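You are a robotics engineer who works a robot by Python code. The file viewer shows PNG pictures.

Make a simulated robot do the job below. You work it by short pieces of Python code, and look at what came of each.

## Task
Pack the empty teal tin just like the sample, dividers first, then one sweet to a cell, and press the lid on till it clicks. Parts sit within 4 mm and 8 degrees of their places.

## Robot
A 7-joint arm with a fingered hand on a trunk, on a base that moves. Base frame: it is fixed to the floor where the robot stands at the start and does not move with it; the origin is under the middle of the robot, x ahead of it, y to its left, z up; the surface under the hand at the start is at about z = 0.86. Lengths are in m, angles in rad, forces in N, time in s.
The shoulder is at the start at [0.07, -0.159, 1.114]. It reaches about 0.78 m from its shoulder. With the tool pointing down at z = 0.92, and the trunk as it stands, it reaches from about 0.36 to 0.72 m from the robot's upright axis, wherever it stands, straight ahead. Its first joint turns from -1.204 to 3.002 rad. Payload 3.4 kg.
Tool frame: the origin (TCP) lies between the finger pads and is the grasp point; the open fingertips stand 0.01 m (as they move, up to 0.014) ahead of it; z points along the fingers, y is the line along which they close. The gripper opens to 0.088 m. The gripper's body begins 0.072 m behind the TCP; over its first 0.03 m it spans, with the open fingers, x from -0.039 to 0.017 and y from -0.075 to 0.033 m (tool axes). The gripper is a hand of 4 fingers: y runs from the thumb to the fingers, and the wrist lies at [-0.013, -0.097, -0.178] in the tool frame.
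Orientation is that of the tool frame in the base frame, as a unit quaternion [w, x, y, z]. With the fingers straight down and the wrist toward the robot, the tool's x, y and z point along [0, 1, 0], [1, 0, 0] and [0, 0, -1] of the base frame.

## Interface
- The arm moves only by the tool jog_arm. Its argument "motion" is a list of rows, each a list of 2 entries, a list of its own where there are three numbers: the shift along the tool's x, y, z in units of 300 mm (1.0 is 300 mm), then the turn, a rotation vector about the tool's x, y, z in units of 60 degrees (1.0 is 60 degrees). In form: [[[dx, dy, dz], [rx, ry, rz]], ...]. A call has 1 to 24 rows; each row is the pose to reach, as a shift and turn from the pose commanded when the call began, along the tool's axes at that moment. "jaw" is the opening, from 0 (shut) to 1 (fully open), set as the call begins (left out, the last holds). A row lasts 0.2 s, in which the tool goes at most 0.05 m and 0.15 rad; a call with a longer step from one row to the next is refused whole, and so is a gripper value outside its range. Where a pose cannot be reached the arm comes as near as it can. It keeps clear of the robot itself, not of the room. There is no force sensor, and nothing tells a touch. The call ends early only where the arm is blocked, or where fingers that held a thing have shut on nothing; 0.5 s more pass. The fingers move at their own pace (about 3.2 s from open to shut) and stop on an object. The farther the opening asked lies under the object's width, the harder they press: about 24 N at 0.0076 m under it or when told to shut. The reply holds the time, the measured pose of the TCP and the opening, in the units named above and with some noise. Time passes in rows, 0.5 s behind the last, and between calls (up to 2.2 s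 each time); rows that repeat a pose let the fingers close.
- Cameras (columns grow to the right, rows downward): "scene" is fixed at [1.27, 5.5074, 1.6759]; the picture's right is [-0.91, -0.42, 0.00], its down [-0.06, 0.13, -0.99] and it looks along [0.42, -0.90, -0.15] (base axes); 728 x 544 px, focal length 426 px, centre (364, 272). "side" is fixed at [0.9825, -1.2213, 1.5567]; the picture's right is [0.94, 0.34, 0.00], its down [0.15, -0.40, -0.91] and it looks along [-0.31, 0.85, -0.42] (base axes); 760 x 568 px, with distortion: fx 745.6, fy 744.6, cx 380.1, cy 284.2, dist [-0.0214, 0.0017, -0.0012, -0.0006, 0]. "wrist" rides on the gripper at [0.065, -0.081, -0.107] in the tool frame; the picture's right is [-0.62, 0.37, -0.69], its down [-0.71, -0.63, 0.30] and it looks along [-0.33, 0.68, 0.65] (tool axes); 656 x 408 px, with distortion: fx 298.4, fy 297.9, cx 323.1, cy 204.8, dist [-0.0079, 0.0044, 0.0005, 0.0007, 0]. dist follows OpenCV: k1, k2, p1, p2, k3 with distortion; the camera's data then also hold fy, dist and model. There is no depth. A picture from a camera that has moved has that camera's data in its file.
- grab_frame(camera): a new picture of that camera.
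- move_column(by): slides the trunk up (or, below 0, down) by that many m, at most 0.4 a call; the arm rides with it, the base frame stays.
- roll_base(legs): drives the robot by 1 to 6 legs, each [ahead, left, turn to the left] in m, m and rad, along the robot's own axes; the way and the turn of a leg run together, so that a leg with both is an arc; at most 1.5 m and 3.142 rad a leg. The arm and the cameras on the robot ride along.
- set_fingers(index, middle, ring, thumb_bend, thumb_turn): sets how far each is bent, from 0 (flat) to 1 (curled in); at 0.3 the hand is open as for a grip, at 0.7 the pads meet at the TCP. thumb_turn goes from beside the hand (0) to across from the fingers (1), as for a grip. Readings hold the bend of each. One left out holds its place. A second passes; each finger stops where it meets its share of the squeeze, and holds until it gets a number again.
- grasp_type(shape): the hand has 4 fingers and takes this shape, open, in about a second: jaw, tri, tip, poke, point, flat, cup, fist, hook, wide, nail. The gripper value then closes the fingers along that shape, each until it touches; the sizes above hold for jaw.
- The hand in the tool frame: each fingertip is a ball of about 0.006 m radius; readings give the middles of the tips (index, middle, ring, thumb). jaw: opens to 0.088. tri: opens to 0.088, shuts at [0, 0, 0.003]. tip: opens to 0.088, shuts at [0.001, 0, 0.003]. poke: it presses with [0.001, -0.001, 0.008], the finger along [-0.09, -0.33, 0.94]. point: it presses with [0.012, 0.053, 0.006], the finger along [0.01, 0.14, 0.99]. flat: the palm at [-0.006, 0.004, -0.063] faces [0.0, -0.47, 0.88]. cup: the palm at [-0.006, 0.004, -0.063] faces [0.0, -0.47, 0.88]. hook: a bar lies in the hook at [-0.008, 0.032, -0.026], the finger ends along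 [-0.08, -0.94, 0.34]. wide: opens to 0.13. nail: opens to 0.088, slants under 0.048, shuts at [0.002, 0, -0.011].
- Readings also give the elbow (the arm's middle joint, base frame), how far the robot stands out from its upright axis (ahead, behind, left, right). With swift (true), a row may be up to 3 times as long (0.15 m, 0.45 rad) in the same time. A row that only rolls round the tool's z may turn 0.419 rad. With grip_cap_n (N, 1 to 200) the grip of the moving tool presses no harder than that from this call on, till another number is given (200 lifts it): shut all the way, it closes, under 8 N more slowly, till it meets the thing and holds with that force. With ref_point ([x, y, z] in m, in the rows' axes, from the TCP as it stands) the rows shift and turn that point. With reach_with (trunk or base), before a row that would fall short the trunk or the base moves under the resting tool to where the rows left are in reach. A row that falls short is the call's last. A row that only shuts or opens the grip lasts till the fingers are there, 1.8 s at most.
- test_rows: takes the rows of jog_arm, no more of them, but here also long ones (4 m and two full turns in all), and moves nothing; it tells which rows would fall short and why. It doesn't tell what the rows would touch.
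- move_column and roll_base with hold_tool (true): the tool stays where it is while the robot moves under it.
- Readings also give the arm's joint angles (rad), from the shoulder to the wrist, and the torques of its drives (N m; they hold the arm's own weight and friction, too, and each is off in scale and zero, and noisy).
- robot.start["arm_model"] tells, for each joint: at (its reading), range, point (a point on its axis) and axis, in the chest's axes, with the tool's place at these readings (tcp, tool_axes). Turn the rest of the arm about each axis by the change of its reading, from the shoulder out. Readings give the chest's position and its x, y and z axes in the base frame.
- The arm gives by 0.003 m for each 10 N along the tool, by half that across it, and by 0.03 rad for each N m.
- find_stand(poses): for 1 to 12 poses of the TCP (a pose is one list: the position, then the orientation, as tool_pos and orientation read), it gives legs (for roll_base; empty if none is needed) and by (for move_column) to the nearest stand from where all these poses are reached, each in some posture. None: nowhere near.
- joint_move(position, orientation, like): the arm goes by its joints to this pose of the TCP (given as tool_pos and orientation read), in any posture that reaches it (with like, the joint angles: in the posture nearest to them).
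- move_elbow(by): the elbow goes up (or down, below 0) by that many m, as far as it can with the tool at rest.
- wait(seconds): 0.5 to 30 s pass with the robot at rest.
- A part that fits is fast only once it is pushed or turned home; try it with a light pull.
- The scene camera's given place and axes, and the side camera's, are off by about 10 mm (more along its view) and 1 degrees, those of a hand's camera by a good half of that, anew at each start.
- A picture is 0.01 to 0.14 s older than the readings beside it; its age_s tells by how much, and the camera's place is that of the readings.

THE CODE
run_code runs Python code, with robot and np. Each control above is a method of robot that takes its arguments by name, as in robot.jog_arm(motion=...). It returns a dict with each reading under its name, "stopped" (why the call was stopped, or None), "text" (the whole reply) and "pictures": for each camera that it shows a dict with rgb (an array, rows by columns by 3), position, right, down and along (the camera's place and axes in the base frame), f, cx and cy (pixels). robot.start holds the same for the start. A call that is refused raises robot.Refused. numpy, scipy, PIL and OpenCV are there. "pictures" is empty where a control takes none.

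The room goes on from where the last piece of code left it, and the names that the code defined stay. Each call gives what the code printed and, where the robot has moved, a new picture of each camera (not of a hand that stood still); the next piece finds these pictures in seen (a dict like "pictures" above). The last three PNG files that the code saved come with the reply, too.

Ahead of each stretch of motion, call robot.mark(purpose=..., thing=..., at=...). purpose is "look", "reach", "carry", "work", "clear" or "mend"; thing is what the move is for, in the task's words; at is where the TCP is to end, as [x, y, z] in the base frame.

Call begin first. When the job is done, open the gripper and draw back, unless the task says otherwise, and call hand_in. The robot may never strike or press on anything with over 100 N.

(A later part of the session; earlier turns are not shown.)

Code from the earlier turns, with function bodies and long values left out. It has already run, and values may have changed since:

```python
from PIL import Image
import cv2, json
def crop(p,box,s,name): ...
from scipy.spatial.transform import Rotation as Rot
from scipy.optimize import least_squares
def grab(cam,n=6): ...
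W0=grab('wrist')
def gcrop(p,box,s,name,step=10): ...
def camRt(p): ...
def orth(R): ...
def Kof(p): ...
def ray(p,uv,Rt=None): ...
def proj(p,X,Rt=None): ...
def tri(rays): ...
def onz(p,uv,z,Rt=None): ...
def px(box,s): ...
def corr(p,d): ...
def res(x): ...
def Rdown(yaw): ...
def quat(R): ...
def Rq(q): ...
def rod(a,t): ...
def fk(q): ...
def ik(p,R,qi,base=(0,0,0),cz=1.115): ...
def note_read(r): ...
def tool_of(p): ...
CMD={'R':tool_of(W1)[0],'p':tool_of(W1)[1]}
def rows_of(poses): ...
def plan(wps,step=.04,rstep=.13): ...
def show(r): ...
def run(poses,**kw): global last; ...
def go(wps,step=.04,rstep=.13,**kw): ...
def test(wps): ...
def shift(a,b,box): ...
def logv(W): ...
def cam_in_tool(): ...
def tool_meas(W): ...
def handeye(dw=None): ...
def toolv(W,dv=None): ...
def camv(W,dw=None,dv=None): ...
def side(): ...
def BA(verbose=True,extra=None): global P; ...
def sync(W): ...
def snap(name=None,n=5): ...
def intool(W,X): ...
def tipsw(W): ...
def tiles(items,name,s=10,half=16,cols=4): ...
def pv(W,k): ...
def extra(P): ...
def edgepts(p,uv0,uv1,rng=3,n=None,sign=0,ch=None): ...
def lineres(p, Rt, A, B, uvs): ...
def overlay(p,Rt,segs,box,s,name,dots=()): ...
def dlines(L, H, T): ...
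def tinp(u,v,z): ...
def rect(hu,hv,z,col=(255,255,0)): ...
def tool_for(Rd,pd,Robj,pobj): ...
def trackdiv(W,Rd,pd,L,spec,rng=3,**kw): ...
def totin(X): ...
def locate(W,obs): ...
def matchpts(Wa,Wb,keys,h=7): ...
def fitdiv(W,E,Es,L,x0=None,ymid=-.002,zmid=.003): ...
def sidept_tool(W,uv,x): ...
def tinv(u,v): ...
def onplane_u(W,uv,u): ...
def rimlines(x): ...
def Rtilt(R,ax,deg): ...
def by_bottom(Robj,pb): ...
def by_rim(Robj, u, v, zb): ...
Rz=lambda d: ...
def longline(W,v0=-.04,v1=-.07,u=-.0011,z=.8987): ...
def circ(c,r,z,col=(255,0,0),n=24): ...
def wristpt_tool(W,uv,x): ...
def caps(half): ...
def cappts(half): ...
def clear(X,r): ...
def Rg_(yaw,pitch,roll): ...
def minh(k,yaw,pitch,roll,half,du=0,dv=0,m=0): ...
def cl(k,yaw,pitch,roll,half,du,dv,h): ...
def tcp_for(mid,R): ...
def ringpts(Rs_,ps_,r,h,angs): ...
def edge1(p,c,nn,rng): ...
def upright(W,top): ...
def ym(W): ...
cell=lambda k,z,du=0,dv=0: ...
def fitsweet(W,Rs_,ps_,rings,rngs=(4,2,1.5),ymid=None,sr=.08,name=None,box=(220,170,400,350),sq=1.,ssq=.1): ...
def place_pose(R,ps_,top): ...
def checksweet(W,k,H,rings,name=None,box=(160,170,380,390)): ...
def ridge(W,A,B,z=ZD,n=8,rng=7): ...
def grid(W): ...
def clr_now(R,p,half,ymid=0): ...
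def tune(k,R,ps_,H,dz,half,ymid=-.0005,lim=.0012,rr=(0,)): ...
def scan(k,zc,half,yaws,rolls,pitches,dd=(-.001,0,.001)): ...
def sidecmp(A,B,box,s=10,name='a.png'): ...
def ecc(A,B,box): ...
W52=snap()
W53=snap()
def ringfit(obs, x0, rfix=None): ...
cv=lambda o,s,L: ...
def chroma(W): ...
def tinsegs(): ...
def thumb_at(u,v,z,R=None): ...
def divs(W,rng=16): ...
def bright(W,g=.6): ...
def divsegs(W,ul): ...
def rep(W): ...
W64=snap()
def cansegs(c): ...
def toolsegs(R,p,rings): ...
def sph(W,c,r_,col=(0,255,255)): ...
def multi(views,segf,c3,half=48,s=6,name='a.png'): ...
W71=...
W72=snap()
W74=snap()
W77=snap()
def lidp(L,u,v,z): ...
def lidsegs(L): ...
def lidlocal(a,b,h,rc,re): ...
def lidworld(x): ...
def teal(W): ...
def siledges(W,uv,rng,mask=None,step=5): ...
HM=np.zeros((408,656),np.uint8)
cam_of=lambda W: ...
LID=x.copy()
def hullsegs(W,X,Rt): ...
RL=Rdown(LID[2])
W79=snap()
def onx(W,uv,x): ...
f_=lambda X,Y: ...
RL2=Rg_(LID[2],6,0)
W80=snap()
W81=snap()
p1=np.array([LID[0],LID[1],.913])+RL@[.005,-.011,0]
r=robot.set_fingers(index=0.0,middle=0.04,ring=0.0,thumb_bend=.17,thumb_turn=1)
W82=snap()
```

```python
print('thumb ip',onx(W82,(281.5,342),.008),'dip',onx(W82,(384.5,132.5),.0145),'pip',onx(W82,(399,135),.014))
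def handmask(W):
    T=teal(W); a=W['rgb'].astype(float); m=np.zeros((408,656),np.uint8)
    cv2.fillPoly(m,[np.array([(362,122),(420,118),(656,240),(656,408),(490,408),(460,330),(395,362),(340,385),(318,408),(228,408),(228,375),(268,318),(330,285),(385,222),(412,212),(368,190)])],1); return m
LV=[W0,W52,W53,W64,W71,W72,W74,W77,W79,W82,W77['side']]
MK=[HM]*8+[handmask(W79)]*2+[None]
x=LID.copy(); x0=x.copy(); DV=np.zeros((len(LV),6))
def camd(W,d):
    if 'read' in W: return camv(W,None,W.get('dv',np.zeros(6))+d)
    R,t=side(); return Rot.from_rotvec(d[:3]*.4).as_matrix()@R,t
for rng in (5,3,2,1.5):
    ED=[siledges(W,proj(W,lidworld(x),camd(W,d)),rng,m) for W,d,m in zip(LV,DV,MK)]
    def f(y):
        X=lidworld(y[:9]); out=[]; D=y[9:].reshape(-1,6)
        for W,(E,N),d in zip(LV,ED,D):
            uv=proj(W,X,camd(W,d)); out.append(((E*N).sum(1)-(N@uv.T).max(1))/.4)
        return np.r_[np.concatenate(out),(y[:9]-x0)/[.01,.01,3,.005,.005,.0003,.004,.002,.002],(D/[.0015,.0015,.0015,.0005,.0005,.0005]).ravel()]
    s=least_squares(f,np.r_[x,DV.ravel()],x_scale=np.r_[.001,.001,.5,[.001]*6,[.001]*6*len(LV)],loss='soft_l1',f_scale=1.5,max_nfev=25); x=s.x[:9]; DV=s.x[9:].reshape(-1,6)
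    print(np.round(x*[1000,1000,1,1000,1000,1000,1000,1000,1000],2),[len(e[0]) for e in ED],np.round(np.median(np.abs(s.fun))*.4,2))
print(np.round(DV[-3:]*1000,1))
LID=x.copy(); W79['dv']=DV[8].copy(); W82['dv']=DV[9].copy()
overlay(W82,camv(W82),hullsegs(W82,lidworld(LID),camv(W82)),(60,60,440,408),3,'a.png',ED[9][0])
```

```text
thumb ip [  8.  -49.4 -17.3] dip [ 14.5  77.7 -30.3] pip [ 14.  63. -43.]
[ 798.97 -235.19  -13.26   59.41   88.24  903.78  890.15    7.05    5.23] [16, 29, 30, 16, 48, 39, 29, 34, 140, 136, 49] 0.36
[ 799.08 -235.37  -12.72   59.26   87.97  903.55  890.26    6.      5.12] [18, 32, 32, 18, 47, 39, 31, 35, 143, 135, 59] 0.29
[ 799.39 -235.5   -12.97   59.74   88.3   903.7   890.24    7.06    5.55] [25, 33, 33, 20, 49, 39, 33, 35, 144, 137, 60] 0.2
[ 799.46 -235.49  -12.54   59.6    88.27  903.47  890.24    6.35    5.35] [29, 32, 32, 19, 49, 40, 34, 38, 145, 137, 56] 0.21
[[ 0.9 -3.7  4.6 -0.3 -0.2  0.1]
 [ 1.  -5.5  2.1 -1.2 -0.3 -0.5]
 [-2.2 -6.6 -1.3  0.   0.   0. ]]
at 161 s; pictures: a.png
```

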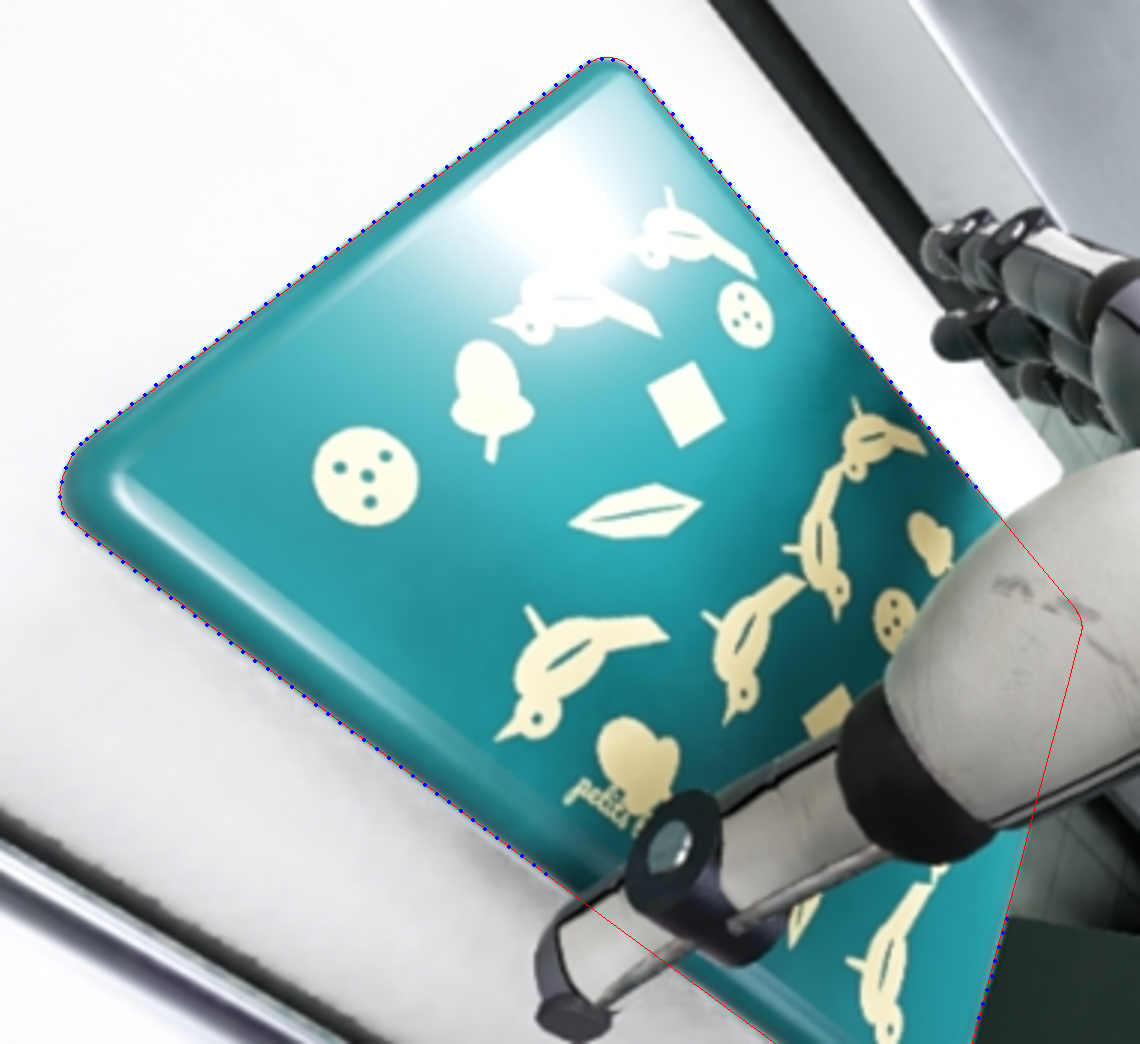

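```python
YL=-12.75; RL=Rdown(YL); RL2=Rg_(YL,7,0)
lc=np.array([.8001,-.2352,.9037])
tp=np.array(W82['read']['fingertips']); mid=(tp[0]+tp[3])/2; mid[0]=-.004
pl=lc-[0,0,.0005]-RL2@mid
print(pl,CMD['p']); print(np.round((tp@RL2.T+pl-lc)@RL*1000,1))
robot.mark(purpose='reach',thing='lid',at=pl.tolist())
pc=pl-[.0007,.0003,0]
r=go([(pc+[0,0,.012],RL2,.01),(pc+[0,0,.005],RL2,.01),(pc,RL2,.003)])
W83=snap()
def fitlid(W,R0,p0,rngs=(6,3,2,1.5),sr=.03,sp=.003,name=None,mask=None):
    # pose of the lid (origin: middle of its top, x=u,y=v,z up) in the tool frame
    Lc=lidlocal(*LDIM); x=np.zeros(6); he=handeye(); m=handmask(W) if mask is None else mask
    pose=lambda x:(R0@Rot.from_rotvec(x[:3]).as_matrix(),p0+x[3:])
    for rng in rngs:
        R,p=pose(x); E,N=siledges(W,proj(W,Lc@R.T+p,he),rng,m)
        def f(x):
            R,p=pose(x); uv=proj(W,Lc@R.T+p,he); return np.r_[((E*N).sum(1)-(N@uv.T).max(1))/.5,x[:3]/sr,x[3:]/sp]
        s=least_squares(f,x,x_scale=.001,loss='soft_l1'); x=s.x
    R,p=pose(x); Rt_,p_t=toolv(W); Rw=Rt_@R; pw=Rt_@p+p_t
    print('lid in tool mm',np.round(p*1000,1),'base',np.round(pw,4),'yaw,pitch(v),roll(u) deg',np.round(Rot.from_matrix(Rw).as_euler('ZYX',degrees=True),2),'n',len(E),'res',np.round(np.median(np.abs(s.fun[:-6]))*.5,2))
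    if name: overlay(W,he,hullsegs(W,Lc@R.T+p,he),(0,0,460,408),2.5,name,E)
    return R,p
LDIM=(.0600,.0877,.0135,.0065,.0053)
Rt_,p_t=toolv(W83)
Rl_,pl_=fitlid(W83,Rt_.T@Rz(YL),Rt_.T@(lc-p_t),sr=.003,name='a.png')
print(np.round((np.array(r['fingertips'])-pl_)@Rl_*1000,1))
```

```text
[ 0.7894 -0.2287  0.8932] [ 0.79   -0.2278  0.913 ]
[[ 13.1  70.4   0.5]
 [ -4.9  69.6  11.3]
 [-22.6  72.2   1.1]
 [  4.9 -70.4   0.5]]
t 162.9 stopped None pos [0.7892, -0.2287, 0.8925] err mm [ 0.5  0.3 -0.7] rot err deg [-0.14  0.03 -0.17] w 0.1265
  q [1.756, 0.66, 0.988, 0.853, -1.356, -0.836, 0.422] tau [14.19, -1.99, 3.78, -3.69, -0.04, 0.45, 0.03] chest [0.1232, 0.0863, 1.1151]
  tips [[0.0091, 0.0805, -0.02], [-0.0091, 0.0854, -0.0117], [-0.0266, 0.0823, -0.0196], [0.0009, -0.0593, -0.0028]] bend [0.0, 0.04, 0.0, 0.22, 1.0]
tool [ 0.7891 -0.2294  0.8938] err mm [ 0.5 -0.5  0.6] rot [-0.15  0.07 -0.08]
lid in tool mm [ -3.   11.3 -10.8] base [ 0.8007 -0.2351  0.9031] yaw,pitch(v),roll(u) deg [-12.86   0.02  -0.62] n 135 res 0.17
[[ 69.8  12.1   0.8]
 [ 73.7  -6.   -8.2]
 [ 71.6 -23.6  -0.1]
 [-71.    3.8   0.7]]
at 163 s; pictures: scene, wrist, side, a.png
```

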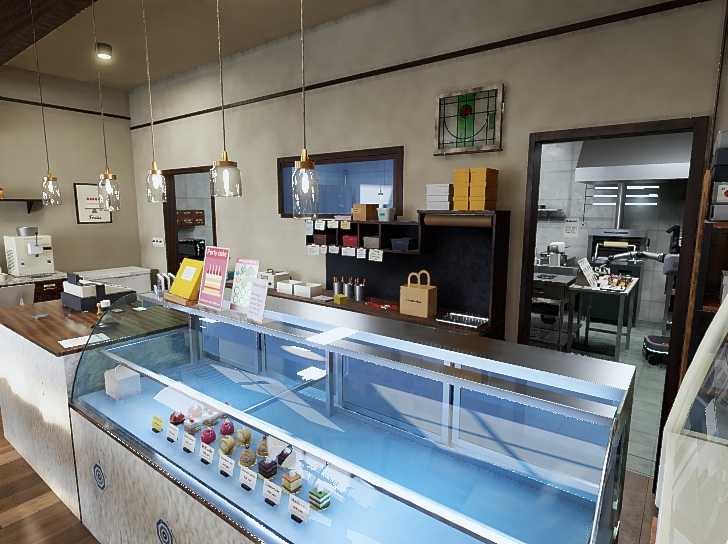

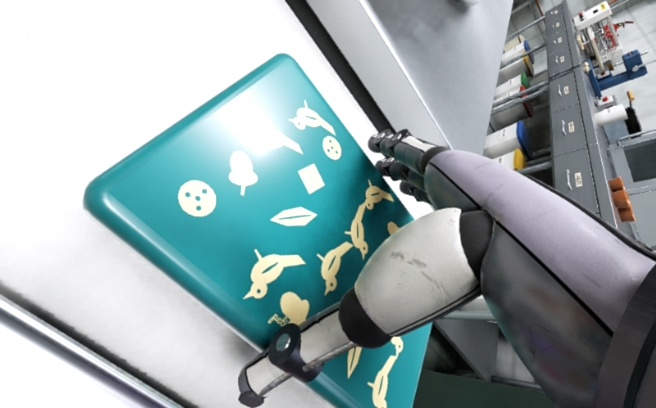

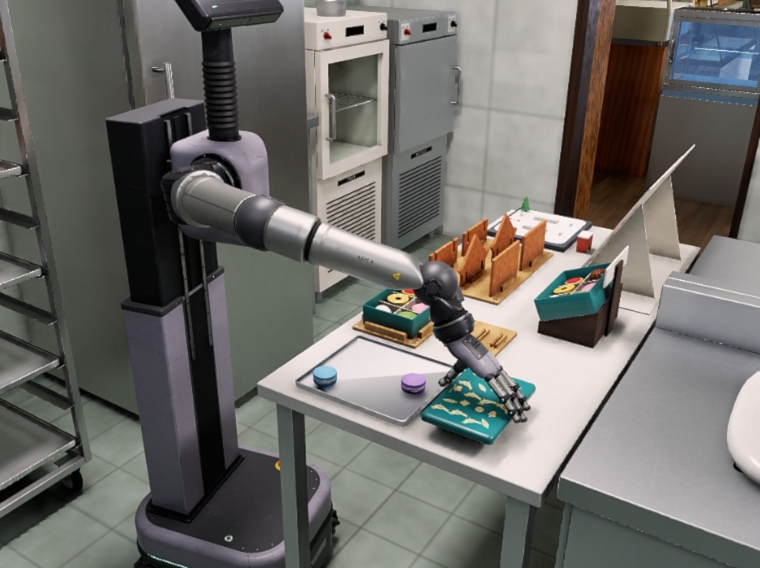

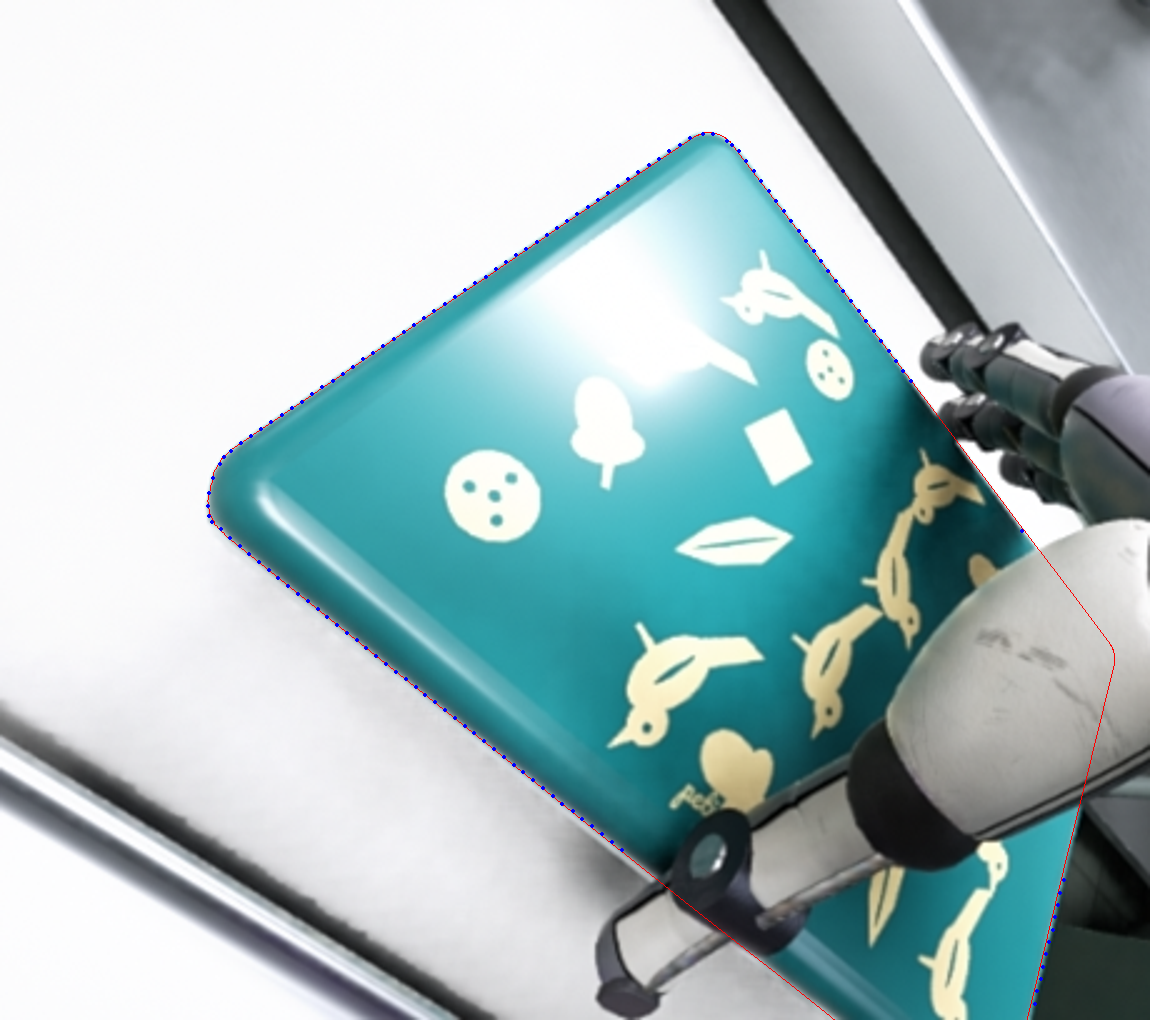

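```python
r=go([(CMD['p']+[0,0,-.0012],None)])
r=robot.set_fingers(index=0.25,middle=0.27,ring=0.25,thumb_bend=.4); last=r; show(r)
W84=snap()
R2,p2=fitlid(W84,Rl_,pl_,sr=.02,name='a.png')
print(np.round((np.array(r['fingertips'])-p2)@R2*1000,1))
gcrop(bright(W84['side']),(415,340,545,450),8,'b.png')
```

```text
t 163.4 stopped None pos [0.7892, -0.2281, 0.8918] err mm [ 0.5  0.9 -0.2] rot err deg [-0.13  0.03 -0.01] w 0.1265
  q [1.754, 0.66, 0.986, 0.853, -1.356, -0.833, 0.422] tau [13.95, -1.12, 3.47, -2.85, -0.04, 0.39, 0.03] chest [0.1232, 0.0862, 1.1151]
  tips [[0.0091, 0.0805, -0.02], [-0.0091, 0.0854, -0.0117], [-0.0266, 0.0823, -0.0196], [0.0009, -0.0593, -0.0028]] bend [0.0, 0.04, 0.0, 0.22, 1.0]
t 164.7 stopped None pos [0.7908, -0.2303, 0.898] err mm [ 2.1 -1.3  6. ] rot err deg [-0.11 -0.54 -0.02] w 0.1173
  q [1.759, 0.661, 0.986, 0.855, -1.36, -0.829, 0.422] tau [9.59, -1.66, 1.85, -0.93, 0.34, -0.5, 0.06] chest [0.1205, 0.0879, 1.1142]
  tips [[0.0057, 0.0729, -0.0124], [-0.0095, 0.0745, -0.0031], [-0.024, 0.0717, -0.0108], [0.0053, -0.0588, -0.0021]] bend [0.07, 0.13, 0.11, 0.18, 0.98]
tool [ 0.7901 -0.2297  0.8974] err mm [ 1.4 -0.8  5.4] rot [-0.13 -0.53 -0.06]
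lid in tool mm [-2.  11.5 -8.2] base [ 0.8017 -0.2344  0.9042] yaw,pitch(v),roll(u) deg [-12.62  -0.32  -0.04] n 20 res 0.26
[[ 61.5   7.5  -3. ]
 [ 61.9  -7.7 -12.5]
 [ 60.  -22.2  -4.5]
 [-70.5   7.5   2.3]]
at 165 s; pictures: scene, wrist, side, a.png, b.png
```

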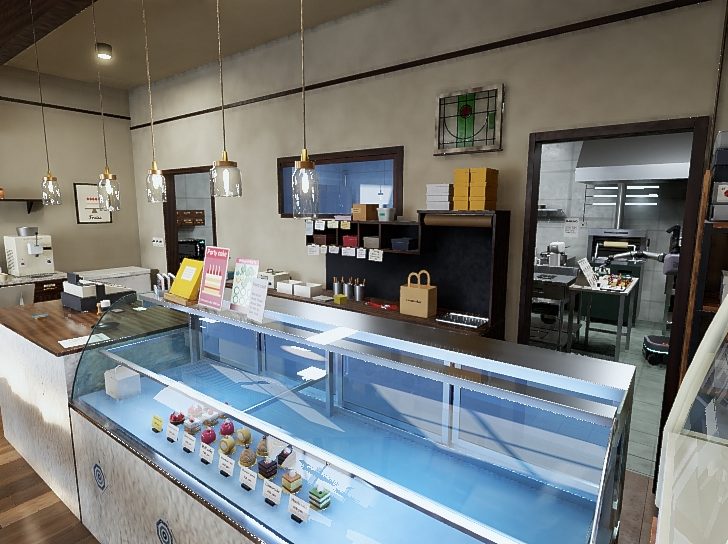

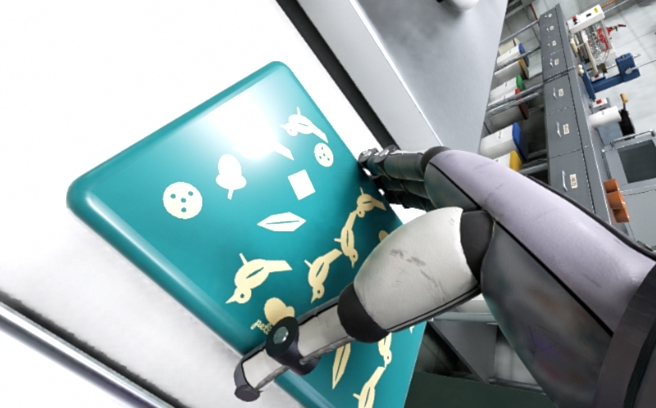

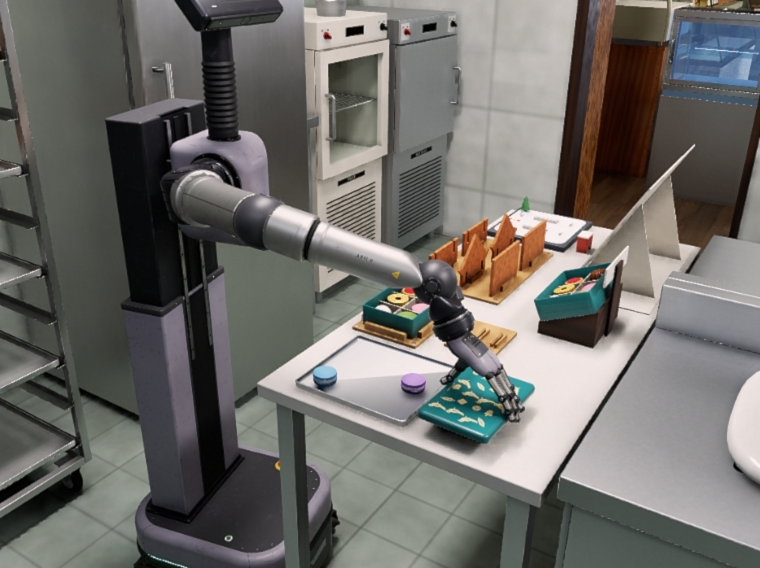

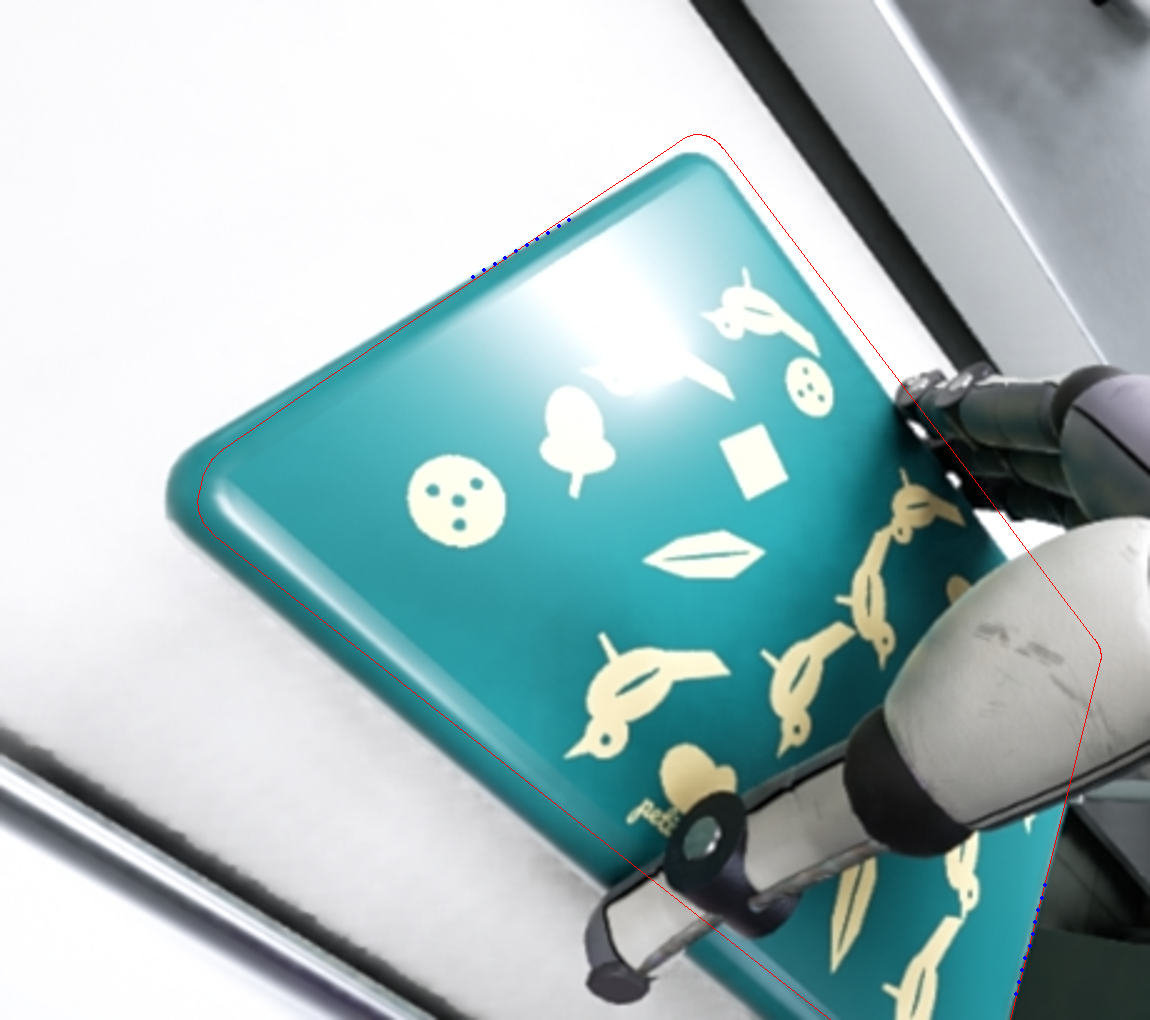

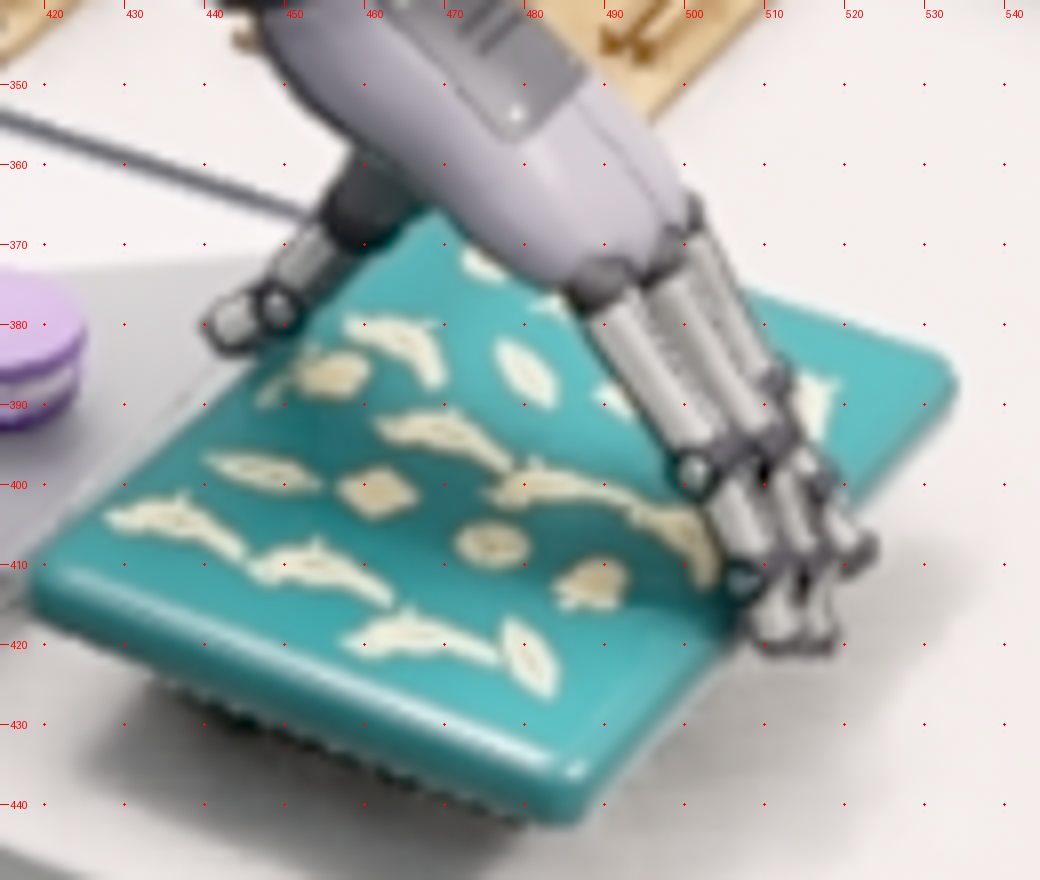

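```python
def lidtex(W,R,p,s=4):
    u,v=np.meshgrid(np.arange(-60*s,60*s)/s/1000,np.arange(88*s,-88*s,-1)/s/1000)
    X=np.c_[u.ravel(),v.ravel(),np.zeros(u.size)]@R.T+p; uv=proj(W,X,handeye()).astype(np.float32).reshape(*u.shape,2)
    return cv2.remap(W['rgb'],uv[...,0],uv[...,1],cv2.INTER_CUBIC),uv
def lidon(W,R,p,uv):
    o,v=ray(W,uv,handeye()); o=R.T@(o-p); v=R.T@v; return o-v*o[2]/v[2]
g_=lambda X,Y:(X/2.5-.5,Y/2.5-.5)
A83=[g_(494,496),g_(829,369),g_(779,447),g_(734,541),g_(646,728),g_(829,712),g_(879,946)]
PL=np.array([lidon(W83,Rl_,pl_,u) for u in A83]); print(np.round(PL*1000,1))
REF=(W83,Rl_.copy(),pl_.copy())
def pnp(W,X,U,R0,p0):
    f=lambda x:np.r_[(proj(W,X@(R0@Rot.from_rotvec(x[:3]).as_matrix()).T+p0+x[3:],handeye())-U).ravel(),x[:3]/.3,x[3:]/.03]
    s=least_squares(f,np.zeros(6),x_scale=.001,loss='soft_l1',f_scale=.4); return R0@Rot.from_rotvec(s.x[:3]).as_matrix(),p0+s.x[3:],np.median(np.abs(s.fun[:-6]))
T0,UV0=lidtex(*REF); G0=T0[...,0].astype(np.float32)
ok0=(cv2.remap(handmask(W83),UV0[...,0],UV0[...,1],cv2.INTER_NEAREST,borderValue=1)==0).astype(np.uint8); ok0[:50]=0;ok0[-50:]=0;ok0[:,:36]=0;ok0[:,-36:]=0
ok0=cv2.erode(ok0,np.ones((41,41),np.uint8))
FP=cv2.goodFeaturesToTrack(cv2.GaussianBlur(G0,(0,0),1.5),60,.05,16,mask=ok0,blockSize=15)[:,0].astype(int)
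def tracklid(W,R,p,it=3,rep=True):
    for k in range(it):
        T,UV=lidtex(W,R,p); G=T[...,0].astype(np.float32); X=[];U=[]; h=18; m=16 if k==0 else 5
        for i,j in FP:
            if j-h-m<0 or i-h-m<0 or j+h+m+1>G.shape[0] or i+h+m+1>G.shape[1]: continue
            c=cv2.matchTemplate(G[j-h-m:j+h+m+1,i-h-m:i+h+m+1],G0[j-h:j+h+1,i-h:i+h+1],cv2.TM_CCOEFF_NORMED); b,a=np.unravel_index(c.argmax(),c.shape)
            if c.max()<.85 or not(0<a<2*m and 0<b<2*m): continue
            q=lambda l,c_,r_:.5*(l-r_)/(l-2*c_+r_)
            di,dj=a-m+q(*c[b,a-1:a+2]),b-m+q(*c[b-1:b+2,a])
            X.append([(i/4-60)/1000,(88-j/4)/1000,0]); U.append([((i+di)/4-60)/1000,(88-(j+dj)/4)/1000,0])
        R,p,e=pnp(W,np.array(X),proj(W,np.array(U)@R.T+p,handeye()),R,p)
    Rt_,p_t=toolv(W); Rw=Rt_@R; pw=Rt_@p+p_t; W['lid']=(R,p)
    if rep: print('lid in tool mm',np.round(p*1000,1),'base',np.round(pw,4),'yaw,pitch(v),roll(u) deg',np.round(Rot.from_matrix(Rw).as_euler('ZYX',degrees=True),2),'n',len(X),'res',np.round(e,2)); print(' tips in lid',np.round((np.array(W['read']['fingertips'])-p)@R*1000,1).tolist())
    return R,p
R2,p2,e=pnp(W84,PL[:6],np.array([g_(458,501),g_(809,387),g_(754,462),g_(703,555),g_(605,741),g_(799,729)]),Rl_,pl_)
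R2,p2=tracklid(W84,R2,p2)
fitlid(W84,R2,p2,rngs=(2,1.5),name='a.png');
```

```text
[[-36.7  62.5   0. ]
 [ 36.1  34.5   0. ]
 [ 10.7  32.8   0. ]
 [-12.   28.9   0. ]
 [-47.1  22.6   0. ]
 [-22.7  -6.    0. ]
 [-48.8 -38.4   0. ]]
lid in tool mm [-1.6  6.4 -6.6] base [ 0.7967 -0.2329  0.9033] yaw,pitch(v),roll(u) deg [-15.1    0.15  -0.58] n 48 res 0.02
 tips in lid [[66.4, 10.0, -1.5], [67.6, -5.1, -11.0], [66.2, -19.7, -3.2], [-65.5, 4.3, 2.7]]
lid in tool mm [-1.6  6.4 -7. ] base [ 0.7967 -0.2329  0.9036] yaw,pitch(v),roll(u) deg [-14.99   0.5   -0.67] n 143 res 0.17
at 165 s; pictures: a.png
```

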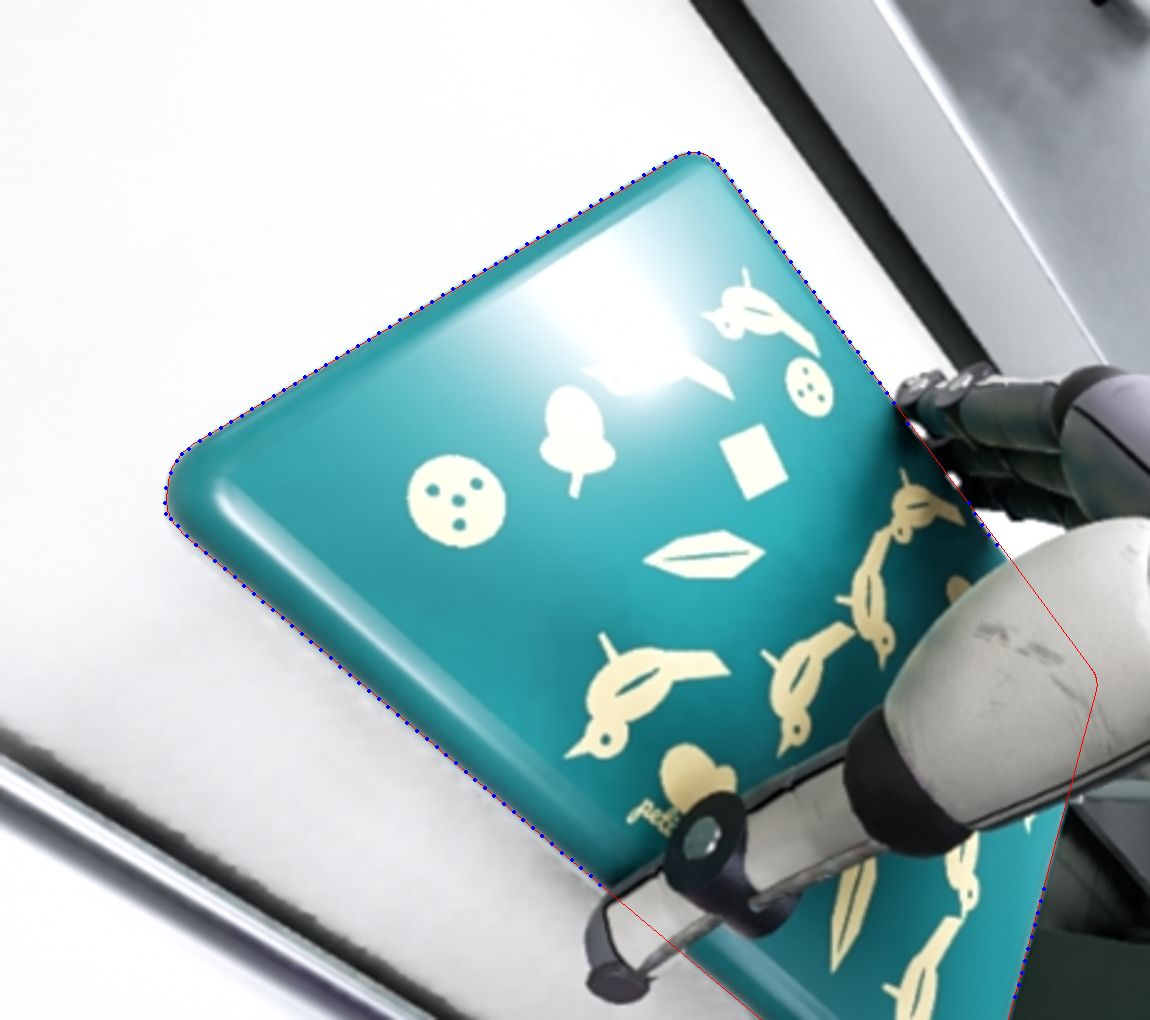

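```python
robot.mark(purpose='carry',thing='lid',at=(tinp(-.008,.002,.908)).tolist())
r=go([(CMD['p']+[0,0,.012],None,.003)])
W85=snap()
if r['stopped']: sync(W85)
R3,p3=tracklid(W85,R2,p2)
gcrop(bright(W85['side']),(405,330,545,450),8,'b.png')
```

```text
t 166.2 stopped None pos [0.7876, -0.2294, 0.9043] err mm [-1.1 -0.4  0.3] rot err deg [-0.14  0.03 -0.17] w 0.1042
  q [1.78, 0.667, 0.981, 0.864, -1.353, -0.853, 0.421] tau [13.95, -2.01, 3.91, -3.36, 0.07, 0.25, -0.01] chest [0.1223, 0.0867, 1.1141]
  tips [[0.0086, 0.0681, -0.008], [-0.0092, 0.0636, 0.003], [-0.021, 0.0619, -0.0043], [0.0026, -0.0507, 0.0011]] bend [0.14, 0.19, 0.2, 0.27, 0.96]
tool [ 0.7874 -0.2296  0.904 ] err mm [-1.3 -0.7  0.1] rot [-0.12  0.05 -0.11]
lid in tool mm [-2.7  6.3 -7.3] base [ 0.7938 -0.2338  0.9105] yaw,pitch(v),roll(u) deg [-15.31   0.61  -0.73] n 1 res 0.0
 tips in lid [[61.0, 13.9, -6.1], [56.0, -4.0, -16.7], [55.7, -15.9, -9.3], [-57.7, 2.8, -2.0]]
at 166 s; pictures: scene, wrist, side, b.png
```

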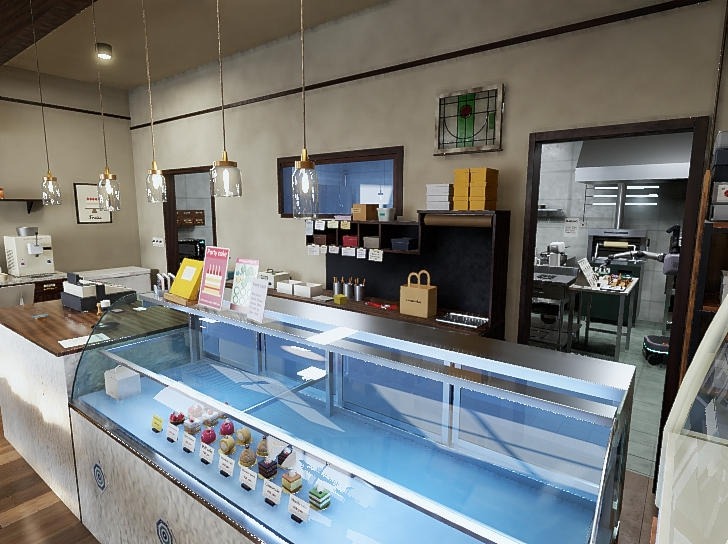

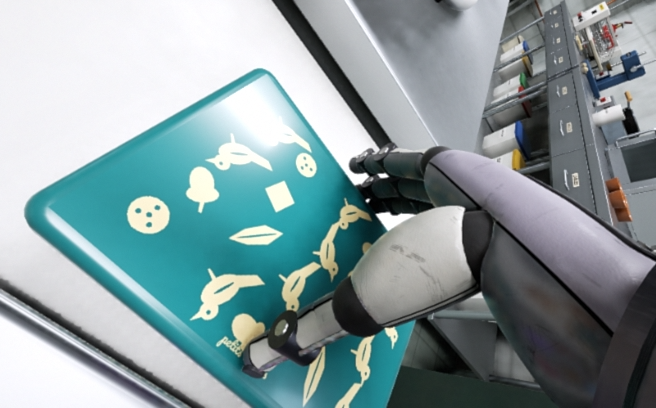

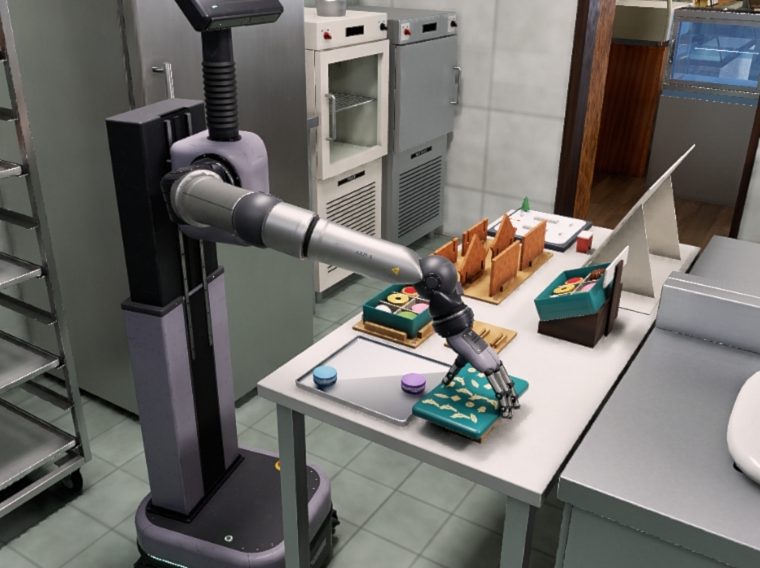

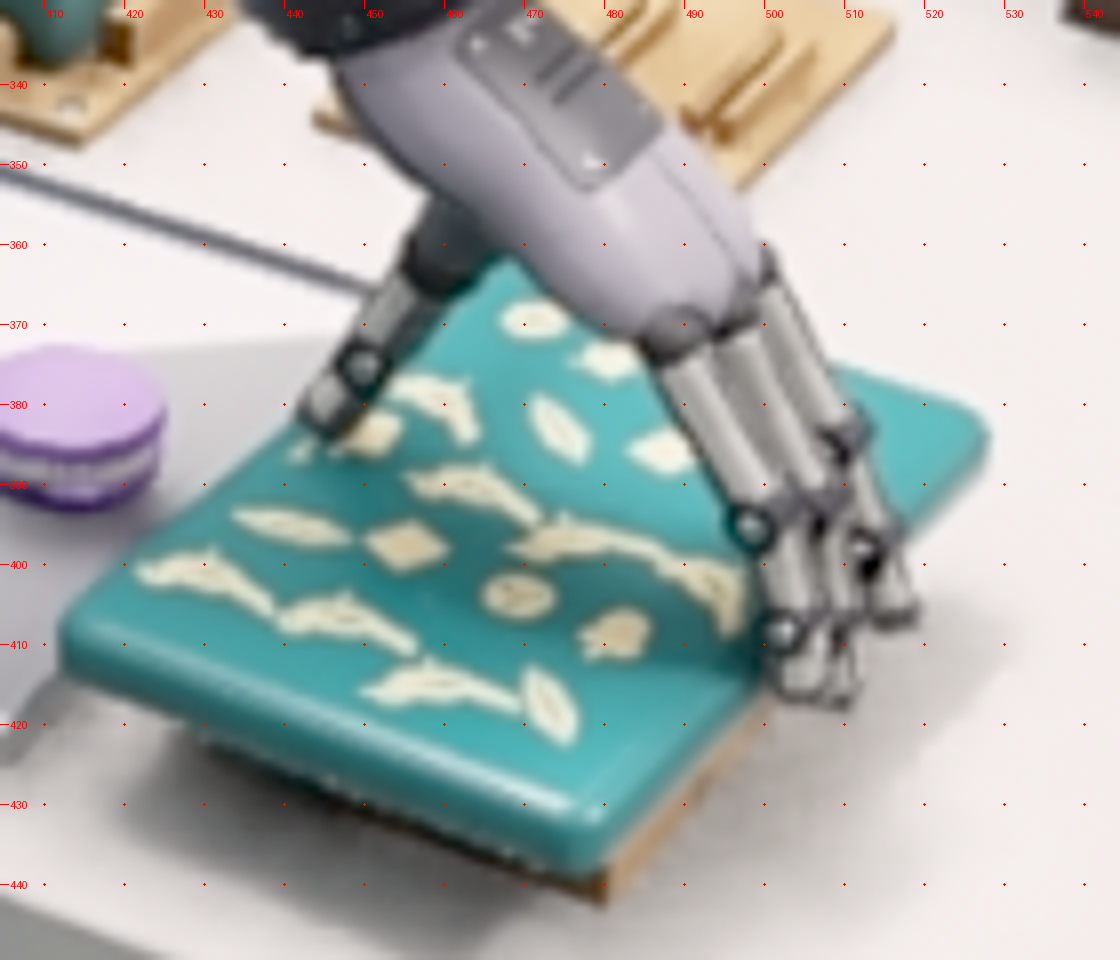

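```python
R3,p3,e=pnp(W85,PL[:6],np.array([(148,215),(305,165.5),(277,196),(256,236),(209,311),(291,305)]),R2,p2); print(e)
R3,p3=tracklid(W85,R3,p3)
S=grab('side',12)
print('pedestal corner',onz(S,(479.8,442.5),.861,side()),onz(S,(500,422),.861,side()),onz(S,(429,423.5),.861,side()))
print('from W72',onz(W72,(270+185/5,440/5),.861,camv(W72)),onz(W72,(270+192/5,35/5),.861,camv(W72)),'W53',onz(W53,(320+198/5,60+380/5),.861,camv(W53)))
Image.fromarray(W85['rgb']).resize((1312,816),Image.BICUBIC).save('a.png')
```

```text
0.6265290533334706
lid in tool mm [ 1.7 -3.3  1. ] base [ 0.7845 -0.2273  0.9035] yaw,pitch(v),roll(u) deg [-16.2   -1.14  -0.67] n 46 res 0.05
 tips in lid [[71.4, 11.1, -1.1], [66.5, -6.9, -11.6], [66.5, -18.8, -4.3], [-46.9, -1.9, 6.6]]
pedestal corner [ 0.8149 -0.2918  0.861 ] [ 0.8331 -0.2276  0.861 ] [ 0.7279 -0.2718  0.861 ]
from W72 [ 0.7836 -0.1767  0.861 ] [ 0.8383 -0.1863  0.861 ] W53 [ 0.7846 -0.1748  0.861 ]
at 166 s; pictures: a.png
```

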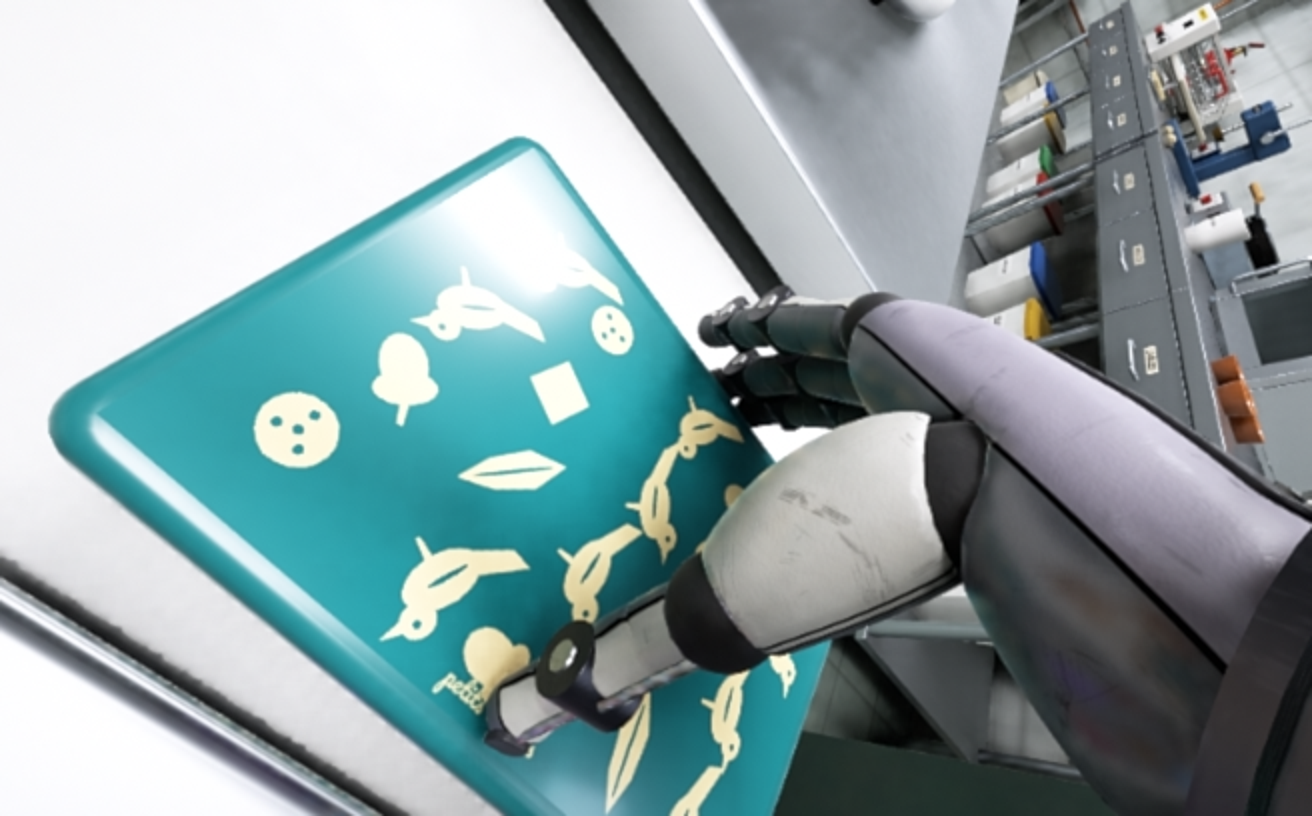

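```python
robot.mark(purpose='mend',thing='lid',at=[.77,-.22,.894])
r=robot.set_fingers(index=0.0,middle=0.07,ring=0.0,thumb_bend=.17); last=r; show(r)
W86=snap()
R3,p3=tracklid(W86,R3,p3)
gcrop(bright(W86['side']),(405,330,545,450),8,'b.png')
```

```text
t 167.3 stopped None pos [0.789, -0.2284, 0.904] err mm [0.3 0.6 0. ] rot err deg [-0.14  0.03 -0.17] w 0.1269
  q [1.778, 0.665, 0.981, 0.862, -1.351, -0.853, 0.419] tau [14.73, -1.81, 3.89, -3.33, -0.02, 0.38, 0.01] chest [0.1224, 0.0867, 1.1142]
  tips [[0.0105, 0.0803, -0.021], [-0.0088, 0.0816, -0.0093], [-0.0273, 0.0818, -0.0199], [0.0002, -0.0599, -0.003]] bend [0.01, 0.07, 0.0, 0.22, 1.0]
tool [ 0.7882 -0.229   0.9039] err mm [-0.4 -0.1 -0. ] rot [-0.11  0.03 -0.11]
lid in tool mm [ 1.2 -3.7  1.3] base [ 0.7847 -0.227   0.9031] yaw,pitch(v),roll(u) deg [-16.2   -0.04  -0.74] n 47 res 0.04
 tips in lid [[85.4, 14.2, 12.0], [86.4, -4.9, -0.0], [89.0, -23.4, 10.3], [-55.1, -4.3, 11.1]]
at 167 s; pictures: scene, wrist, side, b.png
```

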